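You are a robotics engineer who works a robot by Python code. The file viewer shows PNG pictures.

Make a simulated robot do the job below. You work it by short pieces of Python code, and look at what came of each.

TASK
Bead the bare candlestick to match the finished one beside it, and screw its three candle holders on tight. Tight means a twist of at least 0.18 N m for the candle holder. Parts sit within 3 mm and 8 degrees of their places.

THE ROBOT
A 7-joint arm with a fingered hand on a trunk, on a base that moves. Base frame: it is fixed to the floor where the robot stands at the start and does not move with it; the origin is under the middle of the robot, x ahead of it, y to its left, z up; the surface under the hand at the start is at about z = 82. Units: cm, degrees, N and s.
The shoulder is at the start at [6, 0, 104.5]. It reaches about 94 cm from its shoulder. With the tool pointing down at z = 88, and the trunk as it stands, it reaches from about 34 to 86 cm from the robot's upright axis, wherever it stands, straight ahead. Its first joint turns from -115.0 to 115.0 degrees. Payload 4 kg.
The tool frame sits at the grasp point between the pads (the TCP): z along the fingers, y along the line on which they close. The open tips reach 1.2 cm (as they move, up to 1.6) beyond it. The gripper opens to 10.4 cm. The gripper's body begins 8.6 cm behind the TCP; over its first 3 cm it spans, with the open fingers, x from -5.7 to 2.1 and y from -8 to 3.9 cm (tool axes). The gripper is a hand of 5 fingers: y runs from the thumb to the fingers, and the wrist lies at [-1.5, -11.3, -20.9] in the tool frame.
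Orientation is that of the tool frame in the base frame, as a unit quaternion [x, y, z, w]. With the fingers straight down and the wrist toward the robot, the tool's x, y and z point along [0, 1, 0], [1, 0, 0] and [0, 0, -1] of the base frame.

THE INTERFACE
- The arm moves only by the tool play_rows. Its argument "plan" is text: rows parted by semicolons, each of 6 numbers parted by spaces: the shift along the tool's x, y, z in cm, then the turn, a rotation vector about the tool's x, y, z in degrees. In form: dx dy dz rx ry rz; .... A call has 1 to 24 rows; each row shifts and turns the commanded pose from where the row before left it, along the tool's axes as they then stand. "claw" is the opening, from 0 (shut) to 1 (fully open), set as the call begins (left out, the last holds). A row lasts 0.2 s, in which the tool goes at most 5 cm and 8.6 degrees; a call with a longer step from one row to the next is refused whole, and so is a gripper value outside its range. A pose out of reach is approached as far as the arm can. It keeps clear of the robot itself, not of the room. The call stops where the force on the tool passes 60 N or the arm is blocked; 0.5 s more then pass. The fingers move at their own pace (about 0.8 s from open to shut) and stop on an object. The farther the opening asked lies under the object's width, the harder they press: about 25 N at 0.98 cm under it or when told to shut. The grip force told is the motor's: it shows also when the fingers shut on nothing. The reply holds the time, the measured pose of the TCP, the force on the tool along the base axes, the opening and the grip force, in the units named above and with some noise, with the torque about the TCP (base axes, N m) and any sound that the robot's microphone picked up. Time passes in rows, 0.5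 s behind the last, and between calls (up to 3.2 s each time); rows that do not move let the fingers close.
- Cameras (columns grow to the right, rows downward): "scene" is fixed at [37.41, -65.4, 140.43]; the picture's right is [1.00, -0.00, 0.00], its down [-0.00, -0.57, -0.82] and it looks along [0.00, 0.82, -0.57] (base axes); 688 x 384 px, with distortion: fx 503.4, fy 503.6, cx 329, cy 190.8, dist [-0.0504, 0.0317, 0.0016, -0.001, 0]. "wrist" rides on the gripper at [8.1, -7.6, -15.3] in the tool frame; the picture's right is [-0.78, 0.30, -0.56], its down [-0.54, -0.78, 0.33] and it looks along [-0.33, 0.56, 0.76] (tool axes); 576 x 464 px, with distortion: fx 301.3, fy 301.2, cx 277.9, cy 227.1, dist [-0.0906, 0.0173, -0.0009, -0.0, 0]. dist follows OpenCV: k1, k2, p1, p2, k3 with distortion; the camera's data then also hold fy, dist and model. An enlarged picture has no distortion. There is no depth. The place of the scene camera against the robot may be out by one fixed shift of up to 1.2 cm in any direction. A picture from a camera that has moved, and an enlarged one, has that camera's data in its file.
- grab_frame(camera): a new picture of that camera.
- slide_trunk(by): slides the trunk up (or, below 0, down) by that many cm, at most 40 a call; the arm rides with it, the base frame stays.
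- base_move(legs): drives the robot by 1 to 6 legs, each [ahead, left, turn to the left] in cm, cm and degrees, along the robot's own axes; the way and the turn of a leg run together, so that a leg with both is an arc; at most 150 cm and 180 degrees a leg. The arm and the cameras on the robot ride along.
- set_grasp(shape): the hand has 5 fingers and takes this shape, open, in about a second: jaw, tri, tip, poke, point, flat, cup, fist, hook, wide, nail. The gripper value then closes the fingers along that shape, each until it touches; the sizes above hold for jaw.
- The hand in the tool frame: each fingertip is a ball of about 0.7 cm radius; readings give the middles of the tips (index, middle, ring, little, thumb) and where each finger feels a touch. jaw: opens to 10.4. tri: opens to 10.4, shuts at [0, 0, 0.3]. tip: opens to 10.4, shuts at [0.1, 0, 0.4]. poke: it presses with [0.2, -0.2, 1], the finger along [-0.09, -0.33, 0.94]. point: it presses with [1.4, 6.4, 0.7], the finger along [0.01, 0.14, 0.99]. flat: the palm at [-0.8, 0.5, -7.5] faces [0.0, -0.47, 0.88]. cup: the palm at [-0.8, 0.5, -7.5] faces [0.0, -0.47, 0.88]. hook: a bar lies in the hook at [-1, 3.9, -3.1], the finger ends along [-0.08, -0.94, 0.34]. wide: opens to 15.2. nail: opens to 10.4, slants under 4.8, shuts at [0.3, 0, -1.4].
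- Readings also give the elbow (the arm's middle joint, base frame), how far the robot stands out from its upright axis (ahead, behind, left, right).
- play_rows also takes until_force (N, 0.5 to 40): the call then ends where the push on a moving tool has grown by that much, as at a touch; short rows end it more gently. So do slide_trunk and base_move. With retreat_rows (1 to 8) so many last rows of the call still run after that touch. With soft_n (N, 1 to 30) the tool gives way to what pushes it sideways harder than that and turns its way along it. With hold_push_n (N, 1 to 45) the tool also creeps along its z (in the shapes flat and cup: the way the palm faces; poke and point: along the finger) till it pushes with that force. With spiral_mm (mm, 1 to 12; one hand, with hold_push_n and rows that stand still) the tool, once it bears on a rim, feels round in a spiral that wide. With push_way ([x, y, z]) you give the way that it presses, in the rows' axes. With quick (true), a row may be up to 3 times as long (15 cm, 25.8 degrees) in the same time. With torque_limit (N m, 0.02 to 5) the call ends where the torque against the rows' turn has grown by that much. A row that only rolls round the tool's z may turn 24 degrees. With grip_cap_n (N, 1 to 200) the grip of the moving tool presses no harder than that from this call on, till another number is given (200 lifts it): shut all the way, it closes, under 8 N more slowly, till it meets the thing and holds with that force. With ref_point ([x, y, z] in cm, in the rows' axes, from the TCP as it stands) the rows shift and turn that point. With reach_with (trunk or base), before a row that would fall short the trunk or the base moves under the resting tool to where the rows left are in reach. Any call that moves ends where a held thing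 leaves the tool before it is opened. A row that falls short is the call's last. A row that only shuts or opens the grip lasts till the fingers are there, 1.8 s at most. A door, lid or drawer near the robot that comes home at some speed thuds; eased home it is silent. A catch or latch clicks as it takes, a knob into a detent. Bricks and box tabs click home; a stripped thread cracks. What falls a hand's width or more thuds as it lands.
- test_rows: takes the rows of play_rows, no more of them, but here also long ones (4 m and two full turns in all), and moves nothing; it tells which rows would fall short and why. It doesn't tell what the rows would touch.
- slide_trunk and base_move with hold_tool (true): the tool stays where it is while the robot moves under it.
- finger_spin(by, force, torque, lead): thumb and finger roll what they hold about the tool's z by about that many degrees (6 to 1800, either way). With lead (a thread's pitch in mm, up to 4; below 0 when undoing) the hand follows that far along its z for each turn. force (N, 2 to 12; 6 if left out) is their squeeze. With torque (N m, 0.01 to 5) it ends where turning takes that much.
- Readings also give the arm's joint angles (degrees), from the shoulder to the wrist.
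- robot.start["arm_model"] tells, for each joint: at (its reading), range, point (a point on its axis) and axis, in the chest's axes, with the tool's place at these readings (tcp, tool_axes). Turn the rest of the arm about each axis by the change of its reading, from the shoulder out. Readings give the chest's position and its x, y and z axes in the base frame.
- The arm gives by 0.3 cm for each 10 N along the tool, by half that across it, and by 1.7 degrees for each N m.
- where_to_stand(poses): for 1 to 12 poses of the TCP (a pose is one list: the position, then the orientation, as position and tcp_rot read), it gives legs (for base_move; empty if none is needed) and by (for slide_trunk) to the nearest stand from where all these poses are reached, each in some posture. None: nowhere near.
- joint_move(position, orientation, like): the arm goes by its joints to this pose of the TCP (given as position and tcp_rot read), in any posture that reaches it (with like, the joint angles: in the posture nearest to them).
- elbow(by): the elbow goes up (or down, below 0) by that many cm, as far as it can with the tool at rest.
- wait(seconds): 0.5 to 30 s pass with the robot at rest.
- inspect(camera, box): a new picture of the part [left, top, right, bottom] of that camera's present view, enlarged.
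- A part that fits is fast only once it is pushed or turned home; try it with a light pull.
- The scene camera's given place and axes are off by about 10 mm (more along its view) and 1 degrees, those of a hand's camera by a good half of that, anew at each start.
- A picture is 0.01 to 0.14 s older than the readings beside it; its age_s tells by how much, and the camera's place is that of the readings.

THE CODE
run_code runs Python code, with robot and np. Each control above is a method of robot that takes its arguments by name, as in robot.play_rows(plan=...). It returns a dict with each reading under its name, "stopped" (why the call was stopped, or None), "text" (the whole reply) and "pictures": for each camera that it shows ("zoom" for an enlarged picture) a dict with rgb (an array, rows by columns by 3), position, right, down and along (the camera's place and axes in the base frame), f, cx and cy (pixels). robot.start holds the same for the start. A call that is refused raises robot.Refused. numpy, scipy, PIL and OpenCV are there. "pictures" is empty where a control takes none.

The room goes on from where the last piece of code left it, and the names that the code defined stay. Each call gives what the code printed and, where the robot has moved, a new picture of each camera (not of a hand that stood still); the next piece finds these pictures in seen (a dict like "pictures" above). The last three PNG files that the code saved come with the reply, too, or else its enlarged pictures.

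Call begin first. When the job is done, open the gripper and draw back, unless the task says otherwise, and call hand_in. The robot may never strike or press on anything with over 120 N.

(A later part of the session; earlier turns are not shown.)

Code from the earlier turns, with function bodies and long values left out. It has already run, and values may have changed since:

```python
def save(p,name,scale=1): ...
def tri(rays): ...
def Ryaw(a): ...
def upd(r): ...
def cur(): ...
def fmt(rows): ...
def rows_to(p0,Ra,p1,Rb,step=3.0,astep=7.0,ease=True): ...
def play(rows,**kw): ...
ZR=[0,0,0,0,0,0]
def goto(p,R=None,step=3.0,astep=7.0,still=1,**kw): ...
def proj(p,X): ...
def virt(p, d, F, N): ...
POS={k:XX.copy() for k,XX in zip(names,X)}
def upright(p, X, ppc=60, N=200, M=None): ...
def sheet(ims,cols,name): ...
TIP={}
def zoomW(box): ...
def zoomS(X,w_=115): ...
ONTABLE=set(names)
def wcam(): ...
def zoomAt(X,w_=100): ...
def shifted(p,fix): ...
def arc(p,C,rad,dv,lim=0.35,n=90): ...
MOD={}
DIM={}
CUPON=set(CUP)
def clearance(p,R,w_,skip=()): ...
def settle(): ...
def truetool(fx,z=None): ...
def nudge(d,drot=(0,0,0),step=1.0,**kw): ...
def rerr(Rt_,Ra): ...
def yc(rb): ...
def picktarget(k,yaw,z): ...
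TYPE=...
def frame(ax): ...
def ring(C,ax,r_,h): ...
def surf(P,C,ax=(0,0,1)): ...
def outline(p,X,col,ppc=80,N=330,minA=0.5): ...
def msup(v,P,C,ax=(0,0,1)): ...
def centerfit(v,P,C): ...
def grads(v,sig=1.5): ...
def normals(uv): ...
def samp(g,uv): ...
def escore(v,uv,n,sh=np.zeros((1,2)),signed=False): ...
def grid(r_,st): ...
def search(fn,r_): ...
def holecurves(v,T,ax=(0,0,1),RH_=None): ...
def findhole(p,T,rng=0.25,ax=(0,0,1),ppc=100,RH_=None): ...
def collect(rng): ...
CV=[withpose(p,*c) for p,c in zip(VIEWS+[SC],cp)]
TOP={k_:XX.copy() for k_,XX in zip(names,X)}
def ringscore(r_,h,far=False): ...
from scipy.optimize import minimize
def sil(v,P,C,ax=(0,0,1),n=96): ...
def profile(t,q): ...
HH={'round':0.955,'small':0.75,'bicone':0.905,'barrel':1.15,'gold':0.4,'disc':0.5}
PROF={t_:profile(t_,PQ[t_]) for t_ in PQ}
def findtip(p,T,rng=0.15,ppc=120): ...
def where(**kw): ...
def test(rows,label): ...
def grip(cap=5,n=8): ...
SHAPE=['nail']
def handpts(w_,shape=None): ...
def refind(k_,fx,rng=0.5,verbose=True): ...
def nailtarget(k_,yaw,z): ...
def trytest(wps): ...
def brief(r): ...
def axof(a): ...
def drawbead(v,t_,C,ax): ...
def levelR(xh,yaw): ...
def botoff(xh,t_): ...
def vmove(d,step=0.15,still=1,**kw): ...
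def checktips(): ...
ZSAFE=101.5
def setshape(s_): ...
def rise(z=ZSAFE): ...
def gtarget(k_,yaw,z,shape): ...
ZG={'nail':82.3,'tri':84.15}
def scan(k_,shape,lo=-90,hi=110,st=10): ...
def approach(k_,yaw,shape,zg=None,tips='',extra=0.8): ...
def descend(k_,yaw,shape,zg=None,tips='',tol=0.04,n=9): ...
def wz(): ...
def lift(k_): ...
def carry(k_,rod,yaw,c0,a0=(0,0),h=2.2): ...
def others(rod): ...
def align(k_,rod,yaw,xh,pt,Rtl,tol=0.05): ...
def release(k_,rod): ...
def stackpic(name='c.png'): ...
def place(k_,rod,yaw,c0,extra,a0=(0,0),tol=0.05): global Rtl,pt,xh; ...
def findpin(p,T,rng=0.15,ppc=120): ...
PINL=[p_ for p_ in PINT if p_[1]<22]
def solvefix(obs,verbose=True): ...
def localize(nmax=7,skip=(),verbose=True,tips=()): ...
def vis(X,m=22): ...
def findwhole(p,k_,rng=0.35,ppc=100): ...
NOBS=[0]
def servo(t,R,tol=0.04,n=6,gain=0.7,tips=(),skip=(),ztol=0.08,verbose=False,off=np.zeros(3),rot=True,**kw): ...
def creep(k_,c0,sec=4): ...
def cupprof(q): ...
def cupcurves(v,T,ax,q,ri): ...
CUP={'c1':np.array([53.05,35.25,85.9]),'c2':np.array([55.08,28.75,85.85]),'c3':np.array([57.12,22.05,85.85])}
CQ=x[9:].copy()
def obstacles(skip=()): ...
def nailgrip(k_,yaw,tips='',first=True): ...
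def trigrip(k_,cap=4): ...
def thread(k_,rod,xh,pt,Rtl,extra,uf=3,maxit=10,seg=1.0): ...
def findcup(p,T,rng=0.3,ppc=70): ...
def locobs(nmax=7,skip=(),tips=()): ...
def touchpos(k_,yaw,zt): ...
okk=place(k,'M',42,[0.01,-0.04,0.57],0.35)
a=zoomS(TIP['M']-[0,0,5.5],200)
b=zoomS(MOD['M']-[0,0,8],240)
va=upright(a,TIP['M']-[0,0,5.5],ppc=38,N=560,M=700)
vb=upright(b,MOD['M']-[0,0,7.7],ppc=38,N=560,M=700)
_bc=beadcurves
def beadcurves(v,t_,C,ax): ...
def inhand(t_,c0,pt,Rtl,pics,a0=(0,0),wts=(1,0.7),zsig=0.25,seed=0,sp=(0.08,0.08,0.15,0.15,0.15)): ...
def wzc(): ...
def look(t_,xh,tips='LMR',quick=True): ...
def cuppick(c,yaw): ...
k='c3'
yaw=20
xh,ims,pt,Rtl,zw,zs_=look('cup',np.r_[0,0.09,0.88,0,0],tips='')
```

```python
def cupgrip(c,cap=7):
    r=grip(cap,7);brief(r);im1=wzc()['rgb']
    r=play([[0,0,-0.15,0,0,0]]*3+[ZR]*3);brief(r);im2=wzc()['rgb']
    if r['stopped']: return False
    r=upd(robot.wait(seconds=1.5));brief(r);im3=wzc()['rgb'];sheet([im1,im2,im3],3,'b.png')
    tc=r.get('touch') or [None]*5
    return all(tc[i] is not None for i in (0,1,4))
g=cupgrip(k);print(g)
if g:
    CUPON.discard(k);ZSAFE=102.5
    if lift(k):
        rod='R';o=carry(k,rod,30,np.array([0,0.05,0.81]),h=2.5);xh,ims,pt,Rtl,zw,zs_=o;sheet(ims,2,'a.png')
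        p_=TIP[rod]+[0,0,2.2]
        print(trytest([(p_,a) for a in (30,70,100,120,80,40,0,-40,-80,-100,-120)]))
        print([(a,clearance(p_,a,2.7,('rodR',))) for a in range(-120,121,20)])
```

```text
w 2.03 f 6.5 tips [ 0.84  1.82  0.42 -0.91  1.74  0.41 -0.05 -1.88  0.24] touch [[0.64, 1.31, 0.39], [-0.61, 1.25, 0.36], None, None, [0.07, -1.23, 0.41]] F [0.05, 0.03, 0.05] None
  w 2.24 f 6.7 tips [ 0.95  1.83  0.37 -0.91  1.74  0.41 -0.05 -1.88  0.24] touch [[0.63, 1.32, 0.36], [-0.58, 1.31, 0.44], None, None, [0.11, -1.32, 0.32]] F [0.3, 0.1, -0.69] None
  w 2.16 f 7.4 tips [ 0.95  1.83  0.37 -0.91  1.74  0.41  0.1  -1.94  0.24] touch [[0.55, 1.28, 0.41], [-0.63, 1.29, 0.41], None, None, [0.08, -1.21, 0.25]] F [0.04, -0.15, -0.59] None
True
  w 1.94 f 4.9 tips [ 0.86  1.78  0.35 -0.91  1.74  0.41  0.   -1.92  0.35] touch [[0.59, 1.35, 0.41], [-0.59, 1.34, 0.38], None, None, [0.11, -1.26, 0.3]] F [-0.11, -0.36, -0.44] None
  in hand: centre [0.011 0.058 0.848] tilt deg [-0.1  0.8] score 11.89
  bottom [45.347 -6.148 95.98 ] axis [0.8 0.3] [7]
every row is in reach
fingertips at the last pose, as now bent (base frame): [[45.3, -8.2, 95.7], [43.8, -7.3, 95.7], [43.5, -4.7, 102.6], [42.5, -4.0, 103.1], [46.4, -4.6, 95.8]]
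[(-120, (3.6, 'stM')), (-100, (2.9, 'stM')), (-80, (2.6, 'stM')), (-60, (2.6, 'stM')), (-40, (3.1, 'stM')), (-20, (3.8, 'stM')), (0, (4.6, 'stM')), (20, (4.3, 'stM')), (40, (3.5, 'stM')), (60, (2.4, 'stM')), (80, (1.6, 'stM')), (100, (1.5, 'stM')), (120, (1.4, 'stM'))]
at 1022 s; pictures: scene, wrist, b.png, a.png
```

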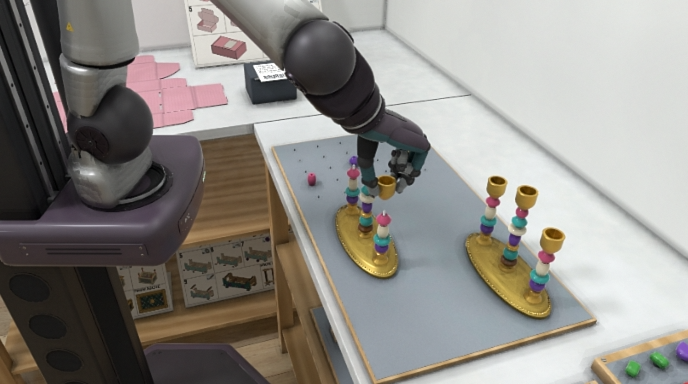

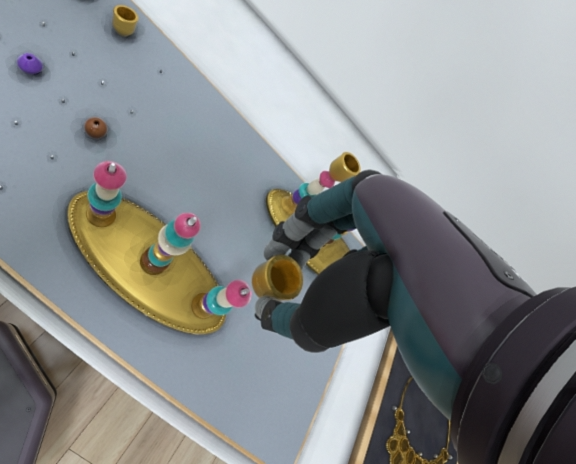

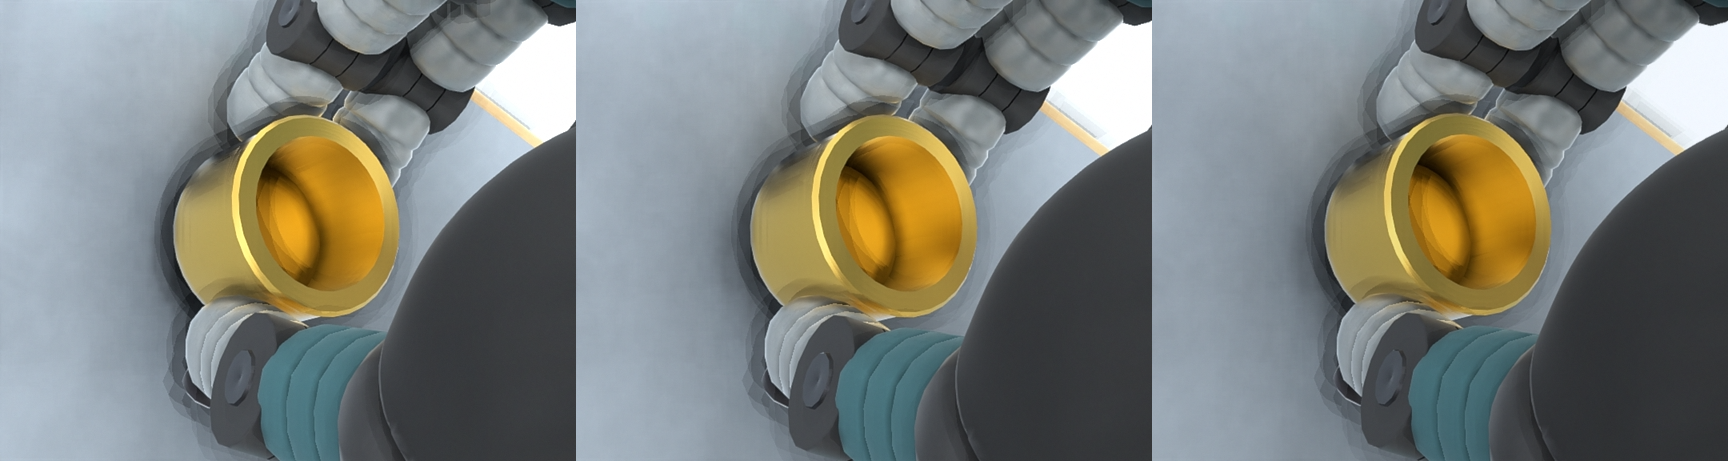

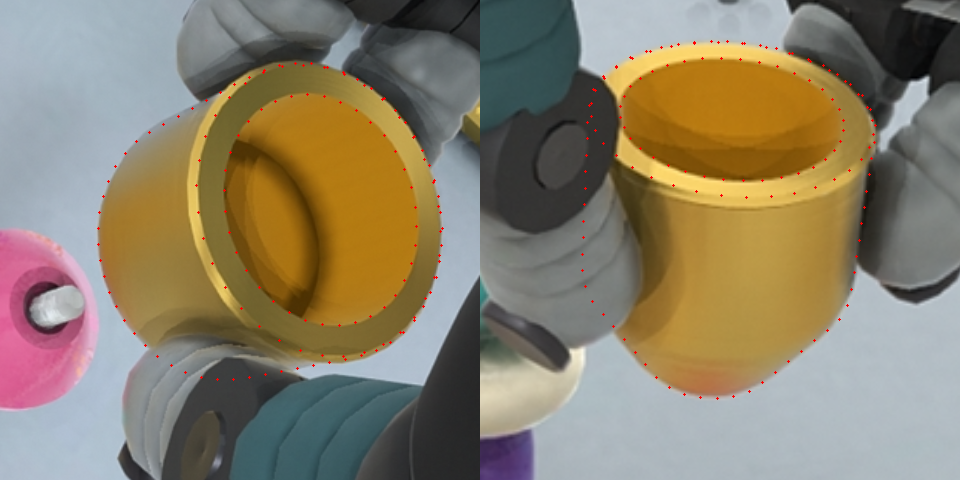

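```python
MCUP={'m'+k_:MOD[k_] for k_ in MOD}
def locobs(nmax=7,skip=(),tips=()):
    obs=[];zs=[];c=wcam()
    LM=[(k_,TOP[k_],findhole,0) for k_ in ONTABLE if k_ not in skip]+[('tip'+k_,TIP[k_],findtip,0) for k_ in tips]+[('pin%d'%i,p_,findpin,15) for i,p_ in enumerate(PINL)]
    LM+=[(k_,CUP[k_],findcup,3) for k_ in CUPON if k_ not in skip]+[(k_,MCUP[k_],findcup,3) for k_ in MCUP if k_ not in skip]
    LM=[l for l in LM if vis(l[1],25 if l[2] is findcup else 12) and (c['position']-l[1])[2]/np.linalg.norm(c['position']-l[1])>(0.6 if l[2] is findtip else 0.42)]
    LM.sort(key=lambda l:np.linalg.norm(l[1]-c['position'])+l[3])
    for k_,T,fn,_ in LM:
        if len(obs)>=nmax: break
        z=None;mg=150 if fn is findcup else 70
        for z_ in zs:
            u,v=proj(z_,T)
            if mg<u<576-mg and mg<v<460-mg: z=z_;break
        if z is None: z=zoomAt(T,130);zs.append(z)
        o=fn(z,T,0.35)
        if o and o[1]>(2.2 if fn in(findhole,findcup) else 1.8) and o[1]/o[2]>(1.7 if fn in(findhole,findcup) else 2.0): obs.append((T,z['position'],o[0],k_))
        elif fn is findhole:
            o2=findwhole(z,k_)
            if o and o2[1]>1.6 and o2[1]/o2[2]>1.4 and np.linalg.norm(o[0]-o2[0])*np.linalg.norm(T-c['position'])<0.06: obs.append((T,z['position'],(o[0]+o2[0])/2,k_+'*'))
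    NOBS[0]=len(obs);return obs
def cupstate(rod,quiet=False):
    global xh,pt,Rtl,ims,zs_
    r=settle();xh,ims,pt,Rtl,zw,zs_=look('cup',xh,tips=others(rod));B=pt+Rtl@botoff(xh,'cup')
    print('  depth %.3f'%(TIP[rod][2]-B[2]),'off',(B-TIP[rod])[:2],'F',r['mean force'],'T',r['wrist_torque'],'grip',r['finger_force'],'yaw %.0f'%np.degrees(np.arctan2(Rtl[1,1],Rtl[0,1])))
    return B,np.array(r['mean force'])
yaw=50;Rl=levelR(xh,yaw)
goto(TIP[rod]+[0,0,1.6]-Rl@botoff(xh,'cup'),Rl,step=0.7,astep=3);cupstate(rod)
xh,pt,Rtl=align(k,rod,yaw,xh,pt,Rtl,0.04)
r=vmove([0,0,-0.9],step=0.08,until_force=2.5);print(r['text']);cupstate(rod)
sheet(ims,2,'a.png');save(zs_,'b.png')
```

```text
in hand: centre [0.065 0.054 0.831] tilt deg [-0.2  1.7] score 10.78
  bottom [45.526 -6.246 95.501] axis [1.  0.4] [7]
  depth -1.694 off [ 0.073 -0.026] F [0.14, 0.05, -0.47] T [0.0, -0.01, 0.04] grip 5.2 yaw 50
  fix [-0.017  0.036 -0.077] [-0.116 -0.056  0.017] tipM:0.005 tipL:0.003 xpink:0.010 xbrown:0.010 xpurple:0.012 pin4:0.010 pin5:0.008
  err [-0.036 -0.063 -0.164] [ 0.01  0.23 -0.08] F [-0.05  0.14 -0.7 ] n 7
  err [ 0.063  0.007 -0.085] [-0.    0.23 -0.08] F [ 0.06 -0.19 -0.88] n 7
  err [0.053 0.072 0.003] [-0.    0.21 -0.08] F [-0.38  0.34 -0.49] n 7
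  err [-0.038  0.006  0.001] [ 0.01  0.23 -0.09] F [ 0.2   0.16 -0.85] n 7
STOPPED: stopped in row 11: the force on the tool changed by as much as was asked; the commanded pose now lies on the row's line, as far along as the tool got
clock: 1032.2
position: [45.46, -6.22, 95.52]
tcp_rot: [0.341, 0.94, 0.013, 0.009]
force: [-0.9, 0.6, -2.4]
wrist_torque: [-0.03, 0.05, 0.02]
width: 2.15
finger_force: 5.9
shape: tri
fingertips: [[0.95, 1.63, 0.44], [-0.91, 1.74, 0.41], [-2.67, -0.46, -6.51], [-3.69, -0.49, -6.93], [0.05, -1.86, 0.24]]
touch: [[0.61, 1.29, 0.37], [-0.53, 1.33, 0.36], -, -, [0.06, -1.37, 0.29]]
joint angles: [14.1, 16.3, -14.2, 113.7, 54.1, 55.0, -112.1]
elbow: [15.59, -2.42, 138.38]
joints allow a turn about the tool's z of: [50.0, -160.0]
trunk travel left (down, up): [-62.7, 36.3]
robot x, y, heading: [0.33, -0.21, 0.1]
stands out: [51.5, 27.6, 27.6, 27.6]
chest position: [0.23, 0.09, 104.63]
chest axes: [[1.0, 0.0, -0.001], [0.0, 1.0, -0.0003], [0.001, 0.0003, 1.0]]
stopped in row 11: the force on the tool changed by as much as was asked; the commanded pose now lies on the row's line, as far along as the tool got
  in hand: centre [0.049 0.028 0.797] tilt deg [-0.7  1.8] score 10.87
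  bottom [45.461 -6.216 93.195] axis [ 0.2 -0.1] [7]
  depth 0.612 off [0.007 0.004] F [-1.79, 0.26, -1.15] T [-0.01, 0.03, 0.01] grip 5.2 yaw 50
at 1033 s; pictures: scene, wrist, a.png, b.png
```

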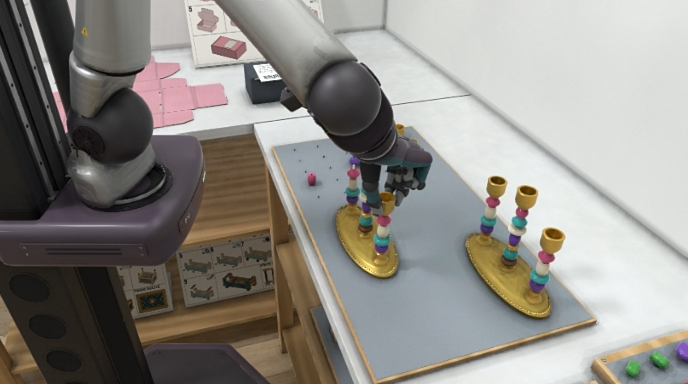

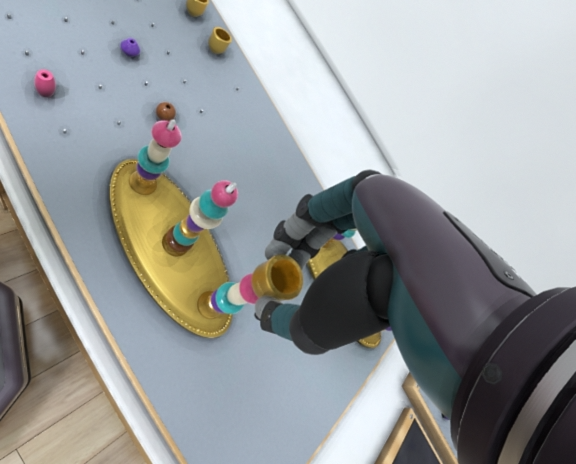

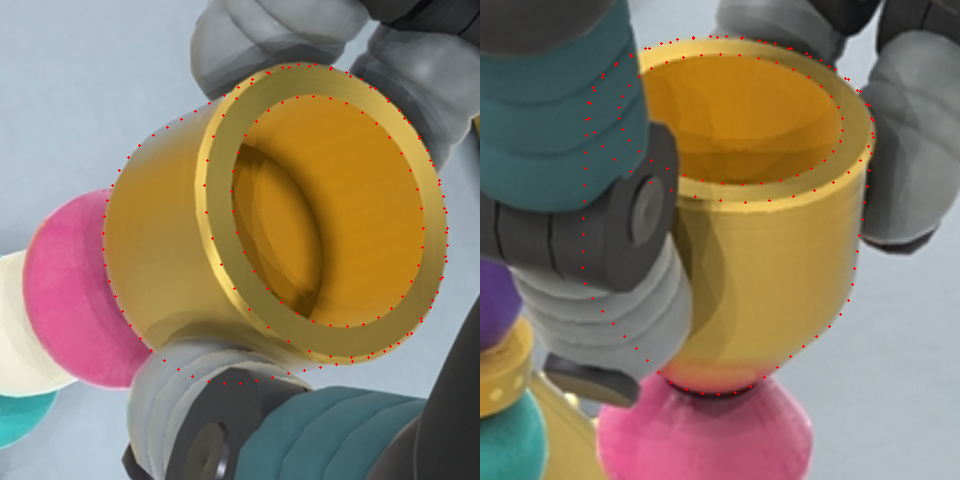

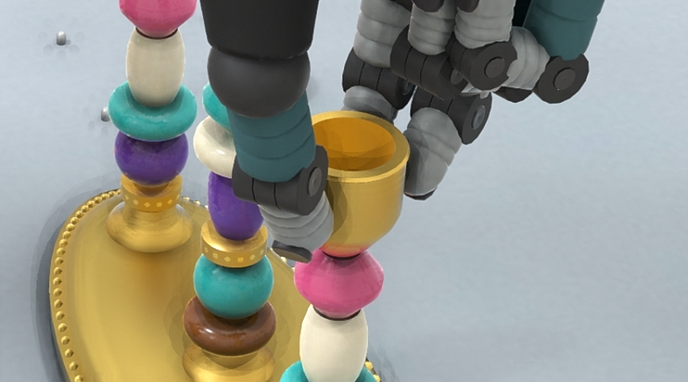

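```python
def turn(deg,step=4,tl=0.1,pitch=0.07,still=1,**kw):
    a=-axof(xh[3:]);n=int(np.ceil(abs(deg)/step));d=deg/n
    rows=[list(a*pitch*d/360)+list(a*d)]*n+[ZR]*still
    r=upd(robot.play_rows(plan=fmt(rows),ref_point=[float(v) for v in xh[:3]],torque_limit=tl,**kw))
    print('  turn',deg,'->',r['stopped'],'T',r['wrist_torque'],'F',r['force'],[l for l in r['text'].split('\n') if l.startswith(('sound','heard','micro'))])
    return r
vmove([-0.05,0.0,-0.05],step=0.06);B,F=cupstate(rod)
for i in range(3):
    r=turn(35);B,F=cupstate(rod)
    if r['stopped'] or np.linalg.norm(F)>5: break
    if np.hypot(*F[:2])>1.5: vmove([*np.clip(F[:2]/40,-0.1,0.1),0],step=0.06)
print(r['text']);sheet(ims,2,'a.png')
```

```text
in hand: centre [0.032 0.025 0.8  ] tilt deg [-0.6  1.9] score 10.78
  bottom [45.462 -6.221 93.197] axis [ 0.2 -0. ] [7]
  depth 0.610 off [ 0.009 -0.001] F [-0.82, -0.87, -1.18] T [-0.02, 0.03, 0.01] grip 4.3 yaw 50
  turn 35 -> None T [-0.01, 0.07, 0.02] F [-0.3, 0.5, -1.6] []
  in hand: centre [0.038 0.043 0.86 ] tilt deg [-0.8  1.7] score 13.11
  bottom [45.455 -6.229 93.197] axis [-0.  -0.2] [6]
  depth 0.610 off [ 0.001 -0.009] F [-0.37, -0.73, -2.67] T [0.01, 0.02, 0.01] grip 6.9 yaw 15
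  turn 35 -> None T [-0.01, 0.0, 0.05] F [-1.9, -3.2, 0.0] []
  in hand: centre [0.005 0.039 0.801] tilt deg [-1.   1.6] score 11.42
  bottom [45.465 -6.205 93.185] axis [-0.2 -0.3] [3]
  depth 0.621 off [0.011 0.015] F [-0.76, -2.63, -0.03] T [0.0, 0.01, 0.05] grip 6.8 yaw -20
  turn 35 -> None T [-0.01, 0.0, 0.03] F [-0.5, -2.6, -2.5] []
  in hand: centre [0.06  0.068 0.821] tilt deg [-0.9  1.6] score 11.06
  bottom [45.459 -6.198 93.17 ] axis [-0.1 -0.2] [2]
  depth 0.636 off [0.005 0.022] F [0.57, -2.19, -1.82] T [-0.01, 0.0, 0.03] grip 6.9 yaw -55
clock: 1042.5
position: [45.16, -6.1, 95.57]
tcp_rot: [0.954, 0.3, -0.002, 0.013]
force: [-0.5, -2.6, -2.5]
wrist_torque: [-0.01, 0.0, 0.03]
width: 2.12
finger_force: 7.0
shape: tri
fingertips: [[0.89, 1.78, 0.33], [-0.86, 1.69, 0.41], [-2.48, -0.39, -6.48], [-3.69, -0.51, -6.92], [0.09, -1.91, 0.27]]
touch: [[0.57, 1.39, 0.41], [-0.53, 1.31, 0.49], -, -, [0.25, -1.33, 0.31]]
joint angles: [-52.7, 13.0, -52.1, 122.7, -40.9, 35.1, 89.3]
elbow: [10.63, 6.28, 138.69]
joints allow a turn about the tool's z of: [160.0, -30.0]
trunk travel left (down, up): [-62.7, 36.3]
robot x, y, heading: [0.33, -0.21, 0.1]
stands out: [49.5, 27.6, 27.6, 27.6]
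chest position: [0.03, 0.05, 104.63]
chest axes: [[1.0, 0.0, -0.001], [0.0, 1.0, -0.0005], [0.001, 0.0005, 1.0]]
at 1044 s; pictures: scene, wrist, a.png
```

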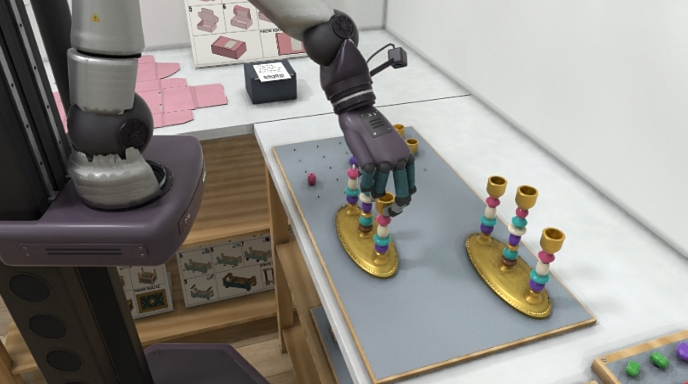

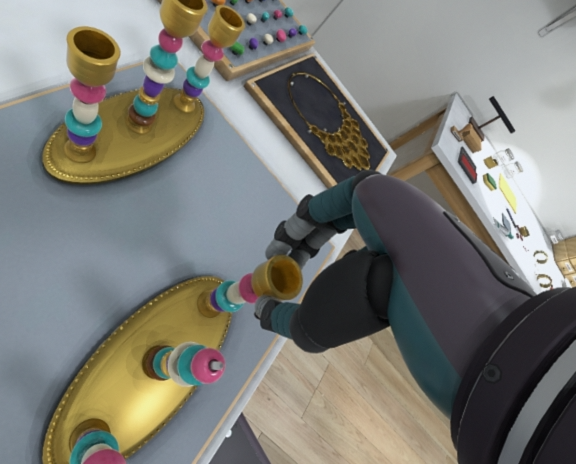

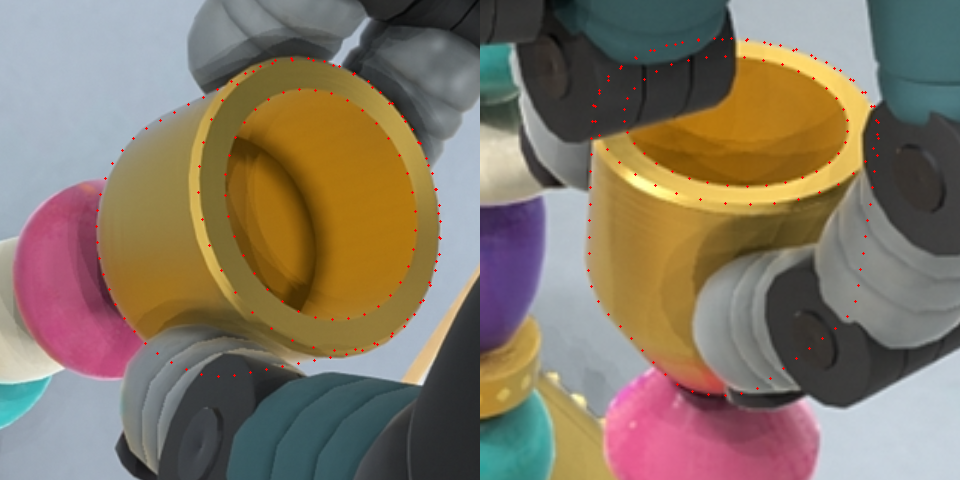

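```python
def regrip(rod,yaw,cap=7,dep=0.66):
    global xh
    r=play([ZR]*4,claw=3.7/10.4)
    C=TIP[rod]+[0,0,-dep+1.485];tg=C-Ryaw(yaw)@[0,0.07,0.85]
    p0,Ra=cur();pt_,_,_=where(tips=others(rod))
    r=play(rows_to(p0,Ra,p0+(tg-pt_),Ryaw(yaw),1,6)+[ZR],until_force=4) if False else play(rows_to(p0,Ra,p0+(tg-pt_),Ryaw(yaw),1,6)+[ZR])
    if r['stopped']: raise RuntimeError('regrip stopped')
    servo(tg,yaw,tol=0.06,ztol=0.15,n=4,tips=others(rod))
    r=grip(cap,7);brief(r);xh=np.r_[0,0.06,0.85,0,0];return cupstate(rod)
def stroke(rod,total=105,tl=0.1,chunk=35):
    for i in range(int(round(total/chunk))):
        r=turn(chunk,tl=tl);B,F=cupstate(rod)
        if r['stopped']: return True
        if np.linalg.norm(F)>6: raise RuntimeError('force')
        F=F-[0,0,0.3]
        if np.linalg.norm(F)>1.5: vmove(np.clip(F/np.array([35,35,30]),-0.1,0.1),step=0.06)
    return False
for s_ in range(2):
    regrip(rod,50);seated=stroke(rod)
    if seated: break
print(seated);sheet(ims,2,'a.png')
```

```text
fix [-0.02   0.028  0.009] [-0.04   0.074  0.055] tipM:0.003 tipL:0.003 xpink:0.006 xbrown:0.008 xpurple:0.011 pin4:0.011 pin5:0.011
  err [ 0.034  0.037 -0.104] [-0.07  0.14 -0.06] F [ 0.24  0.19 -0.18] n 7
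  w 2.35 f 4.5 tips [ 0.76  1.9   0.27 -0.77  1.76  0.44 -0.05 -1.89  0.34] touch [[0.66, 1.47, 0.27], [-0.58, 1.32, 0.36], None, None, [-0.09, -1.28, 0.22]] F [0.39, 0.25, 0.2] None
  in hand: centre [0.008 0.11  0.887] tilt deg [-0.3  0.2] score 11.07
  bottom [45.453 -6.209 93.178] axis [ 0.3 -0.1] [7]
  depth 0.628 off [-0.001  0.01 ] F [0.28, 0.52, -0.27] T [-0.02, 0.0, -0.03] grip 5.0 yaw 50
  turn 35 -> None T [-0.01, 0.0, 0.02] F [0.5, -0.8, -0.7] []
  in hand: centre [-0.046  0.091  0.942] tilt deg [-0.  -0.1] score 13.06
  bottom [45.456 -6.218 93.18 ] axis [-0.1 -0.2] [6]
  depth 0.627 off [0.003 0.002] F [0.35, -1.44, 0.1] T [-0.02, 0.03, 0.02] grip 5.1 yaw 15
  turn 35 -> None T [-0.04, 0.0, 0.02] F [-1.6, -1.7, 1.2] []
  in hand: centre [-0.028  0.084  0.886] tilt deg [-0.2  0. ] score 10.79
  bottom [45.462 -6.195 93.168] axis [-0.2 -0.4] [5]
  depth 0.639 off [0.009 0.025] F [-1.63, -1.91, 1.7] T [-0.02, 0.0, 0.02] grip 7.1 yaw -20
  turn 35 -> None T [-0.05, -0.02, 0.01] F [-1.5, -0.9, 0.4] []
  in hand: centre [-0.008  0.069  0.899] tilt deg [-0.1 -0. ] score 10.81
  bottom [45.466 -6.207 93.154] axis [-0.2 -0.1] [2]
  depth 0.653 off [0.012 0.013] F [-1.6, -0.9, -0.07] T [0.01, 0.03, 0.04] grip 4.9 yaw -55
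  fix [-0.043 -0.038 -0.043] [0.023 0.009 0.019] tipM:0.003 tipL:0.003 xpink:0.006 xbrown:0.007 xpurple:0.010 pin4:0.009 pin5:0.010
  err [-0.019  0.12   0.058] [-0.01 -0.2   0.46] F [0.19 0.32 0.08] n 7
  err [-0.025 -0.013  0.014] [-0.01 -0.2   0.47] F [-0.16  0.03  0.25] n 7
  w 2.07 f 6.8 tips [ 0.85  1.84  0.4  -0.81  1.81  0.45  0.02 -1.86  0.28] touch [[0.62, 1.27, 0.38], [-0.58, 1.29, 0.42], None, None, [0.12, -1.33, 0.37]] F [-0.16, -0.11, 0.18] None
  in hand: centre [-0.003  0.063  0.829] tilt deg [-0.1 -0. ] score 10.96
  bottom [45.456 -6.203 93.158] axis [ 0.3 -0.1] [7]
  depth 0.649 off [0.003 0.017] F [-0.64, -0.16, 0.08] T [0.04, 0.03, 0.02] grip 6.9 yaw 50
  turn 35 -> None T [0.01, 0.0, 0.06] F [0.6, 0.0, 1.2] []
  in hand: centre [-0.03   0.109  0.859] tilt deg [-0.1 -0.4] score 13.09
  bottom [45.465 -6.207 93.159] axis [-0.1 -0.3] [6]
  depth 0.648 off [0.011 0.013] F [0.6, -0.5, 0.08] T [-0.03, 0.02, -0.02] grip 7.4 yaw 15
  turn 35 -> None T [-0.01, 0.0, 0.03] F [-2.3, 0.0, 1.2] []
  in hand: centre [-0.007  0.063  0.806] tilt deg [-0.5 -0.5] score 11.13
  bottom [45.474 -6.183 93.148] axis [-0.4 -0.5] [5]
  depth 0.659 off [0.021 0.037] F [-1.09, 0.11, 1.19] T [0.01, 0.0, 0.04] grip 6.7 yaw -20
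  turn 35 -> None T [-0.02, 0.03, 0.03] F [2.0, -1.6, 1.0] []
  in hand: centre [-0.002  0.117  0.815] tilt deg [-0.1 -0.7] score 10.99
  bottom [45.47  -6.203 93.135] axis [-0.3 -0.1] [2]
  depth 0.672 off [0.017 0.016] F [0.0, -2.49, 0.78] T [-0.02, -0.02, 0.02] grip 6.9 yaw -55
False
at 1082 s; pictures: scene, wrist, a.png
```

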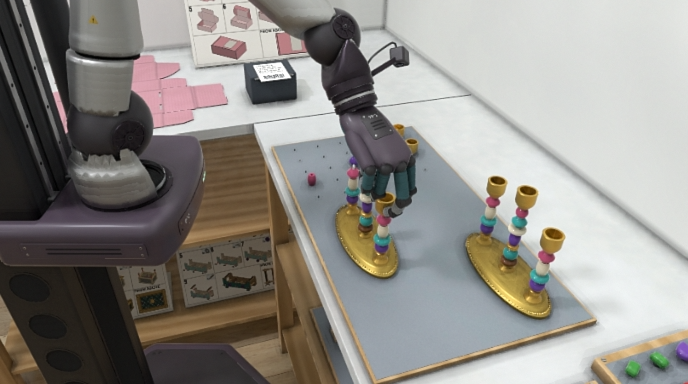

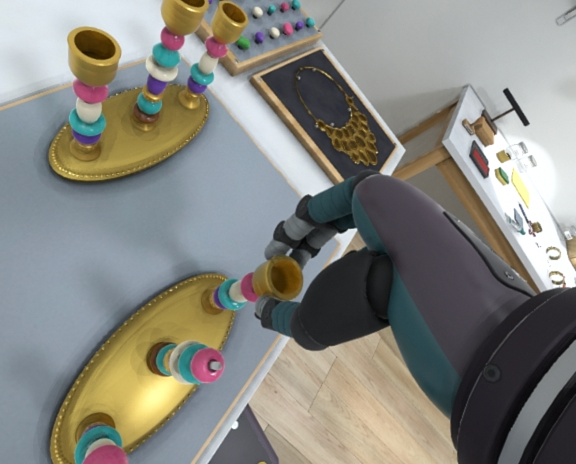

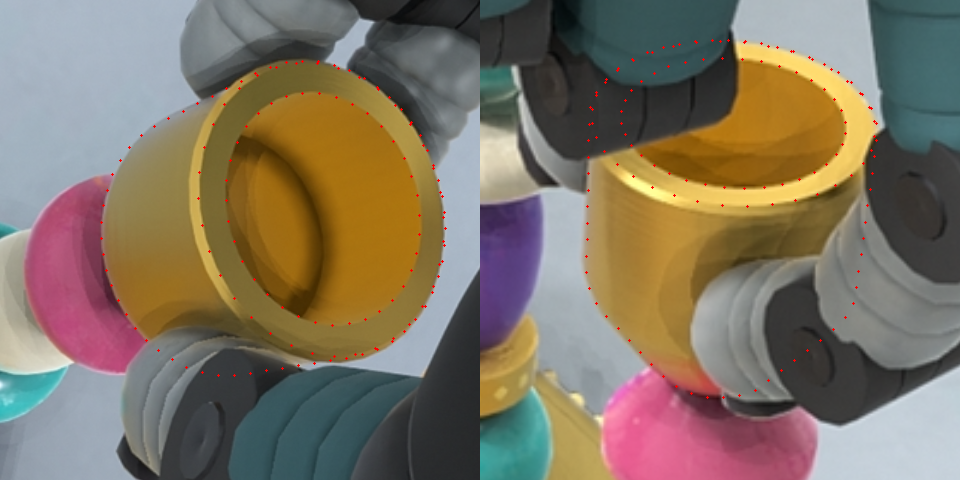

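```python
for s_ in range(4):
    regrip(rod,50);seated=stroke(rod)
    if seated: break
print(seated);sheet(ims,2,'a.png')
```

```text
fix [ 0.104 -0.001 -0.026] [-0.058 -0.002 -0.018] tipM:0.004 tipL:0.002 xpink:0.006 xbrown:0.007 xpurple:0.009 pin4:0.009 pin5:0.010
  err [0.055 0.098 0.016] [ 0.27 -0.26  0.15] F [-0.07  0.    0.29] n 7
  err [0.054 0.098 0.012] [ 0.26 -0.26  0.18] F [-0.02 -0.07 -0.28] n 7
  err [-0.022 -0.027  0.035] [ 0.27 -0.26  0.19] F [-0.32  0.24  0.03] n 7
  w 2.21 f 7.1 tips [ 0.9   1.78  0.45 -0.97  1.71  0.43 -0.04 -1.84  0.3 ] touch [[0.57, 1.35, 0.38], [-0.61, 1.17, 0.41], None, None, [0.05, -1.36, 0.27]] F [0.12, 0.18, 0.11] None
  in hand: centre [0.    0.045 0.795] tilt deg [-0.2 -0.3] score 11.01
  bottom [45.453 -6.211 93.144] axis [ 0.2 -0.1] [7]
  depth 0.663 off [-0.001  0.009] F [-0.32, 0.15, -0.31] T [0.02, -0.02, -0.03] grip 6.7 yaw 50
  turn 35 -> None T [-0.02, -0.03, 0.06] F [2.6, 0.9, 0.5] []
  in hand: centre [0.014 0.105 0.841] tilt deg [-0.1 -0.2] score 13.00
  bottom [45.453 -6.215 93.143] axis [-0.1 -0.2] [6]
  depth 0.664 off [-0.001  0.005] F [2.33, 0.65, 0.17] T [0.02, 0.02, 0.06] grip 7.9 yaw 15
  turn 35 -> None T [-0.02, -0.05, 0.05] F [2.1, -2.0, 0.4] []
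  in hand: centre [-0.029  0.058  0.843] tilt deg [-0.4 -0.2] score 11.01
  bottom [45.452 -6.201 93.131] axis [-0.2 -0.3] [5]
  depth 0.676 off [-0.001  0.019] F [1.27, -2.5, 0.19] T [-0.02, 0.02, 0.04] grip 7.2 yaw -20
  turn 35 -> None T [0.02, -0.04, 0.02] F [1.4, -0.6, 0.4] []
  in hand: centre [-0.002  0.006  0.821] tilt deg [-0.5 -0.6] score 10.86
  bottom [45.455 -6.21  93.118] axis [-0.1 -0.1] [2]
  depth 0.689 off [0.001 0.01 ] F [0.95, -0.78, 0.99] T [-0.02, -0.04, 0.04] grip 7.4 yaw -55
  fix [ 0.026 -0.124  0.006] [-0.079  0.07   0.085] tipM:0.004 tipL:0.000 xpink:0.007 xbrown:0.008 xpurple:0.009 pin4:0.009 pin5:0.008
  err [ 0.006 -0.048  0.005] [-0.1   0.11  0.07] F [-0.2   0.02 -0.5 ] n 7
  w 2.15 f 7.2 tips [ 0.87  1.63  0.42 -0.91  1.79  0.38  0.04 -1.99  0.28] touch [[0.59, 1.26, 0.4], [-0.74, 1.28, 0.43], None, None, [-0.01, -1.22, 0.32]] F [-0.37, 0.21, 0.17] None
  in hand: centre [-0.017  0.052  0.852] tilt deg [-0.2  0.3] score 11.15
  bottom [45.442 -6.213 93.125] axis [ 0.2 -0.1] [7]
  depth 0.681 off [-0.011  0.006] F [-0.91, 0.85, -0.11] T [-0.02, -0.02, 0.02] grip 6.4 yaw 50
  turn 35 -> None T [0.03, 0.01, 0.06] F [-0.3, 2.1, 0.1] []
  in hand: centre [-0.043  0.06   0.901] tilt deg [-0.2  0. ] score 12.93
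  bottom [45.45  -6.216 93.122] axis [-0.1 -0.2] [6]
  depth 0.685 off [-0.004  0.004] F [0.43, 1.09, -0.08] T [0.04, -0.02, 0.03] grip 6.8 yaw 15
  turn 35 -> None T [0.02, 0.01, 0.05] F [0.6, -1.1, 0.0] []
  in hand: centre [-0.077  0.09   0.901] tilt deg [-0.7 -0. ] score 10.99
  bottom [45.456 -6.198 93.114] axis [-0.3 -0.4] [5]
  depth 0.693 off [0.003 0.022] F [0.53, -2.26, -0.09] T [-0.02, 0.03, 0.02] grip 6.7 yaw -20
  turn 35 -> None T [0.03, 0.05, 0.03] F [-1.9, 2.0, -0.4] []
  in hand: centre [-0.046 -0.054  0.888] tilt deg [-0.7 -0.1] score 10.62
  bottom [45.464 -6.204 93.096] axis [-0.3 -0.2] [2]
  depth 0.711 off [0.01  0.016] F [-2.25, 1.61, 0.01] T [-0.02, 0.03, 0.02] grip 6.7 yaw -55
  fix [-0.105 -0.076 -0.002] [-0.018  0.008  0.094] tipM:0.005 tipL:0.002 xpink:0.006 xbrown:0.008 xpurple:0.011 pin4:0.010 pin5:0.012
  err [ 0.033 -0.008 -0.049] [-0.32  0.17  0.42] F [ 0.26  0.29 -0.41] n 7
  w 2.21 f 7.1 tips [ 0.82  1.82  0.28 -0.99  1.81  0.33  0.01 -1.88  0.3 ] touch [[0.6, 1.42, 0.31], [-0.6, 1.22, 0.38], None, None, [-0.12, -1.28, 0.32]] F [-0.62, -0.45, 0.2] None
  in hand: centre [-0.021  0.061  0.903] tilt deg [-0.2  0.4] score 10.91
  bottom [45.442 -6.206 93.1  ] axis [ 0.3 -0.2] [7]
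  depth 0.707 off [-0.011  0.014] F [-1.79, -1.98, 0.32] T [-0.03, 0.03, 0.02] grip 7.7 yaw 50
  turn 35 -> None T [-0.01, 0.01, 0.04] F [-2.6, -1.9, -0.7] []
  in hand: centre [-0.037  0.048  0.924] tilt deg [-0.1  0.4] score 13.42
  bottom [45.456 -6.208 93.098] axis [ 0.1 -0.2] [6]
  depth 0.708 off [0.003 0.012] F [-2.59, -1.37, -0.11] T [-0.01, -0.01, -0.01] grip 7.3 yaw 15
  turn 35 -> None T [-0.01, -0.01, 0.04] F [-1.4, -0.3, 1.4] []
  in hand: centre [-0.063  0.136  0.887] tilt deg [-0.5  0.2] score 11.24
  bottom [45.472 -6.188 93.093] axis [-0.2 -0.4] [5]
  depth 0.713 off [0.019 0.032] F [-1.91, -0.45, 0.67] T [-0.02, -0.02, 0.05] grip 6.8 yaw -20
  turn 35 -> None T [0.03, 0.03, 0.04] F [1.4, 1.0, 1.1] []
  in hand: centre [-0.031  0.109  0.925] tilt deg [-0.3  0.2] score 11.38
  bottom [45.462 -6.198 93.08 ] axis [-0.1 -0.2] [2]
  depth 0.727 off [0.008 0.021] F [1.26, 1.29, 0.86] T [0.01, 0.0, 0.0] grip 7.2 yaw -55
  fix [ 0.002 -0.038  0.018] [-0.084  0.011 -0.056] tipM:0.004 tipL:0.001 xpink:0.007 xbrown:0.006 xpurple:0.009 pin4:0.009 pin5:0.011
  err [-0.128  0.054  0.064] [-0.47 -0.07  0.31] F [ 0.08 -0.14  0.19] n 7
  err [-0.025  0.031  0.013] [-0.46 -0.05  0.33] F [-0.47 -0.06  0.57] n 7
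  w 2.29 f 7.2 tips [ 0.94  1.71  0.48 -0.93  1.82  0.39 -0.06 -1.94  0.3 ] touch [[0.58, 1.32, 0.33], [-0.6, 1.29, 0.38], None, None, [0.03, -1.36, 0.33]] F [-0.18, 0.31, 0.22] None
  in hand: centre [0.017 0.088 0.884] tilt deg [0.1 0.3] score 10.90
  bottom [45.454 -6.201 93.08 ] axis [ 0.2 -0.2] [7]
  depth 0.727 off [0.    0.019] F [-0.42, 0.26, 0.64] T [0.0, -0.01, -0.01] grip 6.8 yaw 50
  turn 35 -> None T [0.04, 0.04, 0.01] F [-0.2, 0.4, -0.5] []
  in hand: centre [0.01  0.112 0.918] tilt deg [0.1 0.2] score 12.98
  bottom [45.46  -6.211 93.08 ] axis [-0.  -0.2] [6]
  depth 0.726 off [0.006 0.009] F [-0.23, 0.08, 0.1] T [-0.03, 0.01, 0.02] grip 6.6 yaw 15
  turn 35 -> None T [-0.02, -0.01, 0.04] F [0.8, -0.9, -0.5] []
  in hand: centre [0.074 0.107 0.944] tilt deg [-0.1  0.3] score 11.08
  bottom [45.459 -6.194 93.072] axis [-0.2 -0.3] [5]
  depth 0.735 off [0.005 0.026] F [0.59, -1.27, -0.6] T [0.0, 0.01, 0.0] grip 6.8 yaw -20
  turn 35 -> None T [-0.01, -0.01, 0.03] F [-1.4, -2.7, -1.6] []
  in hand: centre [0.061 0.105 0.991] tilt deg [0.1 0.7] score 11.20
  bottom [45.483 -6.182 93.068] axis [ 0.1 -0.3] [2]
  depth 0.739 off [0.03  0.038] F [-1.41, -2.37, -2.08] T [-0.01, -0.01, 0.02] grip 6.8 yaw -55
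False
at 1164 s; pictures: scene, wrist, a.png
```

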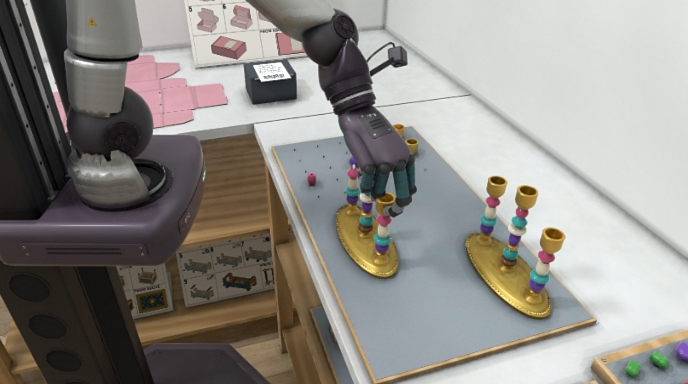

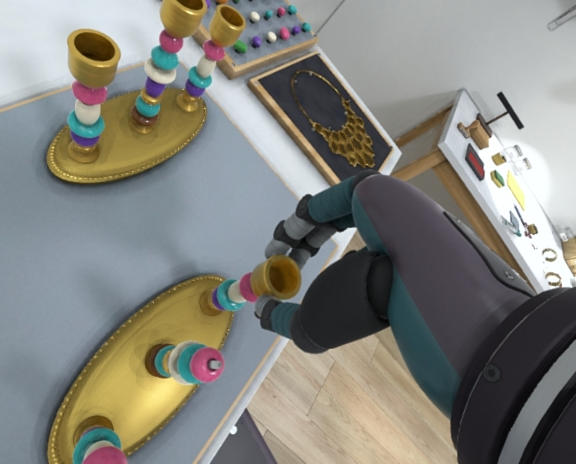

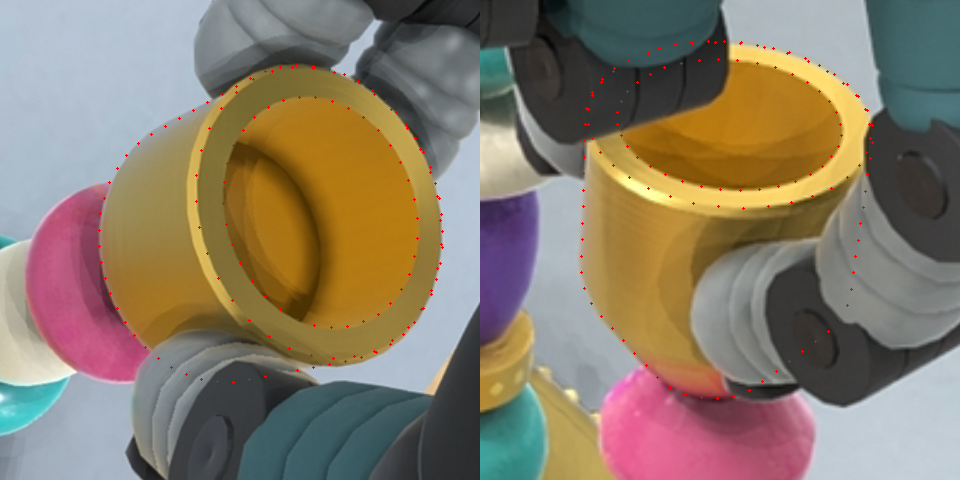

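```python
for s_ in range(2):
    regrip(rod,50,cap=9,dep=0.74);seated=stroke(rod)
    if seated: break
print(seated);sheet(ims,2,'a.png');save(zs_,'b.png')
```

```text
fix [0.032 0.03  0.049] [0.068 0.009 0.029] tipM:0.006 tipL:0.006 xpink:0.006 xbrown:0.007 xpurple:0.011 pin4:0.010 pin5:0.012
  err [0.105 0.277 0.095] [-0.21 -0.15  0.23] F [-0.25  0.15 -0.29] n 7
  err [-0.012 -0.081 -0.028] [-0.21 -0.17  0.26] F [-0.24  0.2   0.24] n 7
  err [-0.007  0.004 -0.081] [-0.21 -0.15  0.27] F [-0.41  0.29 -0.17] n 7
  w 2.08 f 9.0 tips [ 0.89  1.64  0.48 -0.92  1.71  0.35  0.01 -1.83  0.3 ] touch [[0.58, 1.26, 0.42], [-0.64, 1.29, 0.41], None, None, [-0.19, -1.27, 0.33]] F [0.63, 1.11, 0.22] None
  in hand: centre [-0.032  0.05   0.942] tilt deg [0.1 0.1] score 11.04
  bottom [45.486 -6.194 93.052] axis [ 0.1 -0.1] [7]
  depth 0.755 off [0.033 0.026] F [0.48, 1.86, 0.31] T [0.04, -0.01, 0.01] grip 9.3 yaw 50
  turn 35 -> None T [0.02, -0.04, 0.03] F [0.0, -0.7, 0.2] []
  in hand: centre [-0.109  0.018  0.964] tilt deg [ 0.5 -0.1] score 13.34
  bottom [45.49  -6.197 93.053] axis [-0.  -0.2] [6]
  depth 0.754 off [0.036 0.022] F [0.81, -1.01, 0.75] T [0.01, -0.02, 0.05] grip 9.2 yaw 15
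  turn 35 -> None T [0.0, -0.04, 0.04] F [0.6, 0.5, 0.8] []
  in hand: centre [-0.043 -0.015  0.935] tilt deg [0.  0.2] score 11.06
  bottom [45.488 -6.183 93.048] axis [-0.1 -0.3] [5]
  depth 0.759 off [0.034 0.037] F [1.08, -0.77, 1.22] T [0.03, -0.02, 0.01] grip 7.5 yaw -20
  turn 35 -> None T [0.0, -0.01, 0.05] F [0.1, -2.0, 1.3] []
  in hand: centre [-0.108 -0.012  0.952] tilt deg [0.3 0. ] score 10.97
  bottom [45.484 -6.201 93.048] axis [-0.1 -0.2] [2]
  depth 0.759 off [0.03  0.019] F [0.87, -1.6, 0.76] T [-0.03, -0.01, 0.0] grip 8.9 yaw -55
  fix [-0.045 -0.023 -0.218] [ 0.084  0.074 -0.01 ] tipM:0.004 tipL:0.004 xpink:0.006 xbrown:0.008 xpurple:0.007 pin4:0.010 pin5:0.010
  err [0.066 0.101 0.086] [-0.11 -0.39  0.46] F [-0.15 -0.5   0.48] n 7
  err [-0.051  0.081  0.044] [-0.09  0.06 -0.05] F [ 0.25 -0.07  0.14] n 7
  err [-0.051  0.056 -0.003] [-0.09  0.07 -0.05] F [-0.34 -0.03  0.18] n 7
  err [0.032 0.094 0.007] [-0.09  0.05 -0.04] F [-0.5  -0.04  0.09] n 7
  err [ 0.033 -0.022  0.022] [-0.09  0.06 -0.04] F [ 0.13 -0.2  -0.34] n 7
  w 2.18 f 7.4 tips [ 0.89  1.81  0.39 -0.85  1.85  0.35 -0.02 -1.86  0.33] touch [[0.59, 1.31, 0.39], [-0.71, 1.35, 0.5], None, None, [-0.04, -1.34, 0.31]] F [0.53, 0.31, -0.03] None
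  in hand: centre [-0.026  0.082  0.856] tilt deg [-0.2  0.1] score 11.06
  bottom [45.471 -6.194 93.04 ] axis [ 0.2 -0.2] [7]
  depth 0.766 off [0.017 0.026] F [0.83, -0.14, -0.23] T [-0.02, 0.01, 0.04] grip 7.3 yaw 50
  turn 35 -> None T [-0.01, -0.02, 0.01] F [0.8, -1.7, -0.1] []
  in hand: centre [-0.098  0.06   0.918] tilt deg [-0.1  0.1] score 13.30
  bottom [45.473 -6.194 93.039] axis [ 0.1 -0.2] [6]
  depth 0.768 off [0.019 0.026] F [0.51, -2.29, 0.26] T [-0.01, -0.02, 0.02] grip 9.3 yaw 15
  turn 35 -> None T [0.01, 0.0, 0.04] F [1.1, -2.3, 0.5] []
  in hand: centre [-0.087  0.067  0.888] tilt deg [-0.5 -0. ] score 11.06
  bottom [45.48  -6.182 93.033] axis [-0.  -0.3] [5]
  depth 0.773 off [0.026 0.038] F [0.0, -2.26, 0.05] T [0.0, -0.03, 0.01] grip 9.0 yaw -20
  turn 35 -> None T [0.03, 0.02, 0.01] F [-2.7, -0.2, -0.3] []
  in hand: centre [-0.099  0.029  0.92 ] tilt deg [-0.4  0.2] score 11.09
  bottom [45.486 -6.186 93.027] axis [-0.  -0.3] [2]
  depth 0.779 off [0.032 0.034] F [-2.28, -0.02, 0.15] T [-0.01, 0.02, 0.06] grip 8.7 yaw -55
False
at 1210 s; pictures: scene, wrist, a.png, b.png
```

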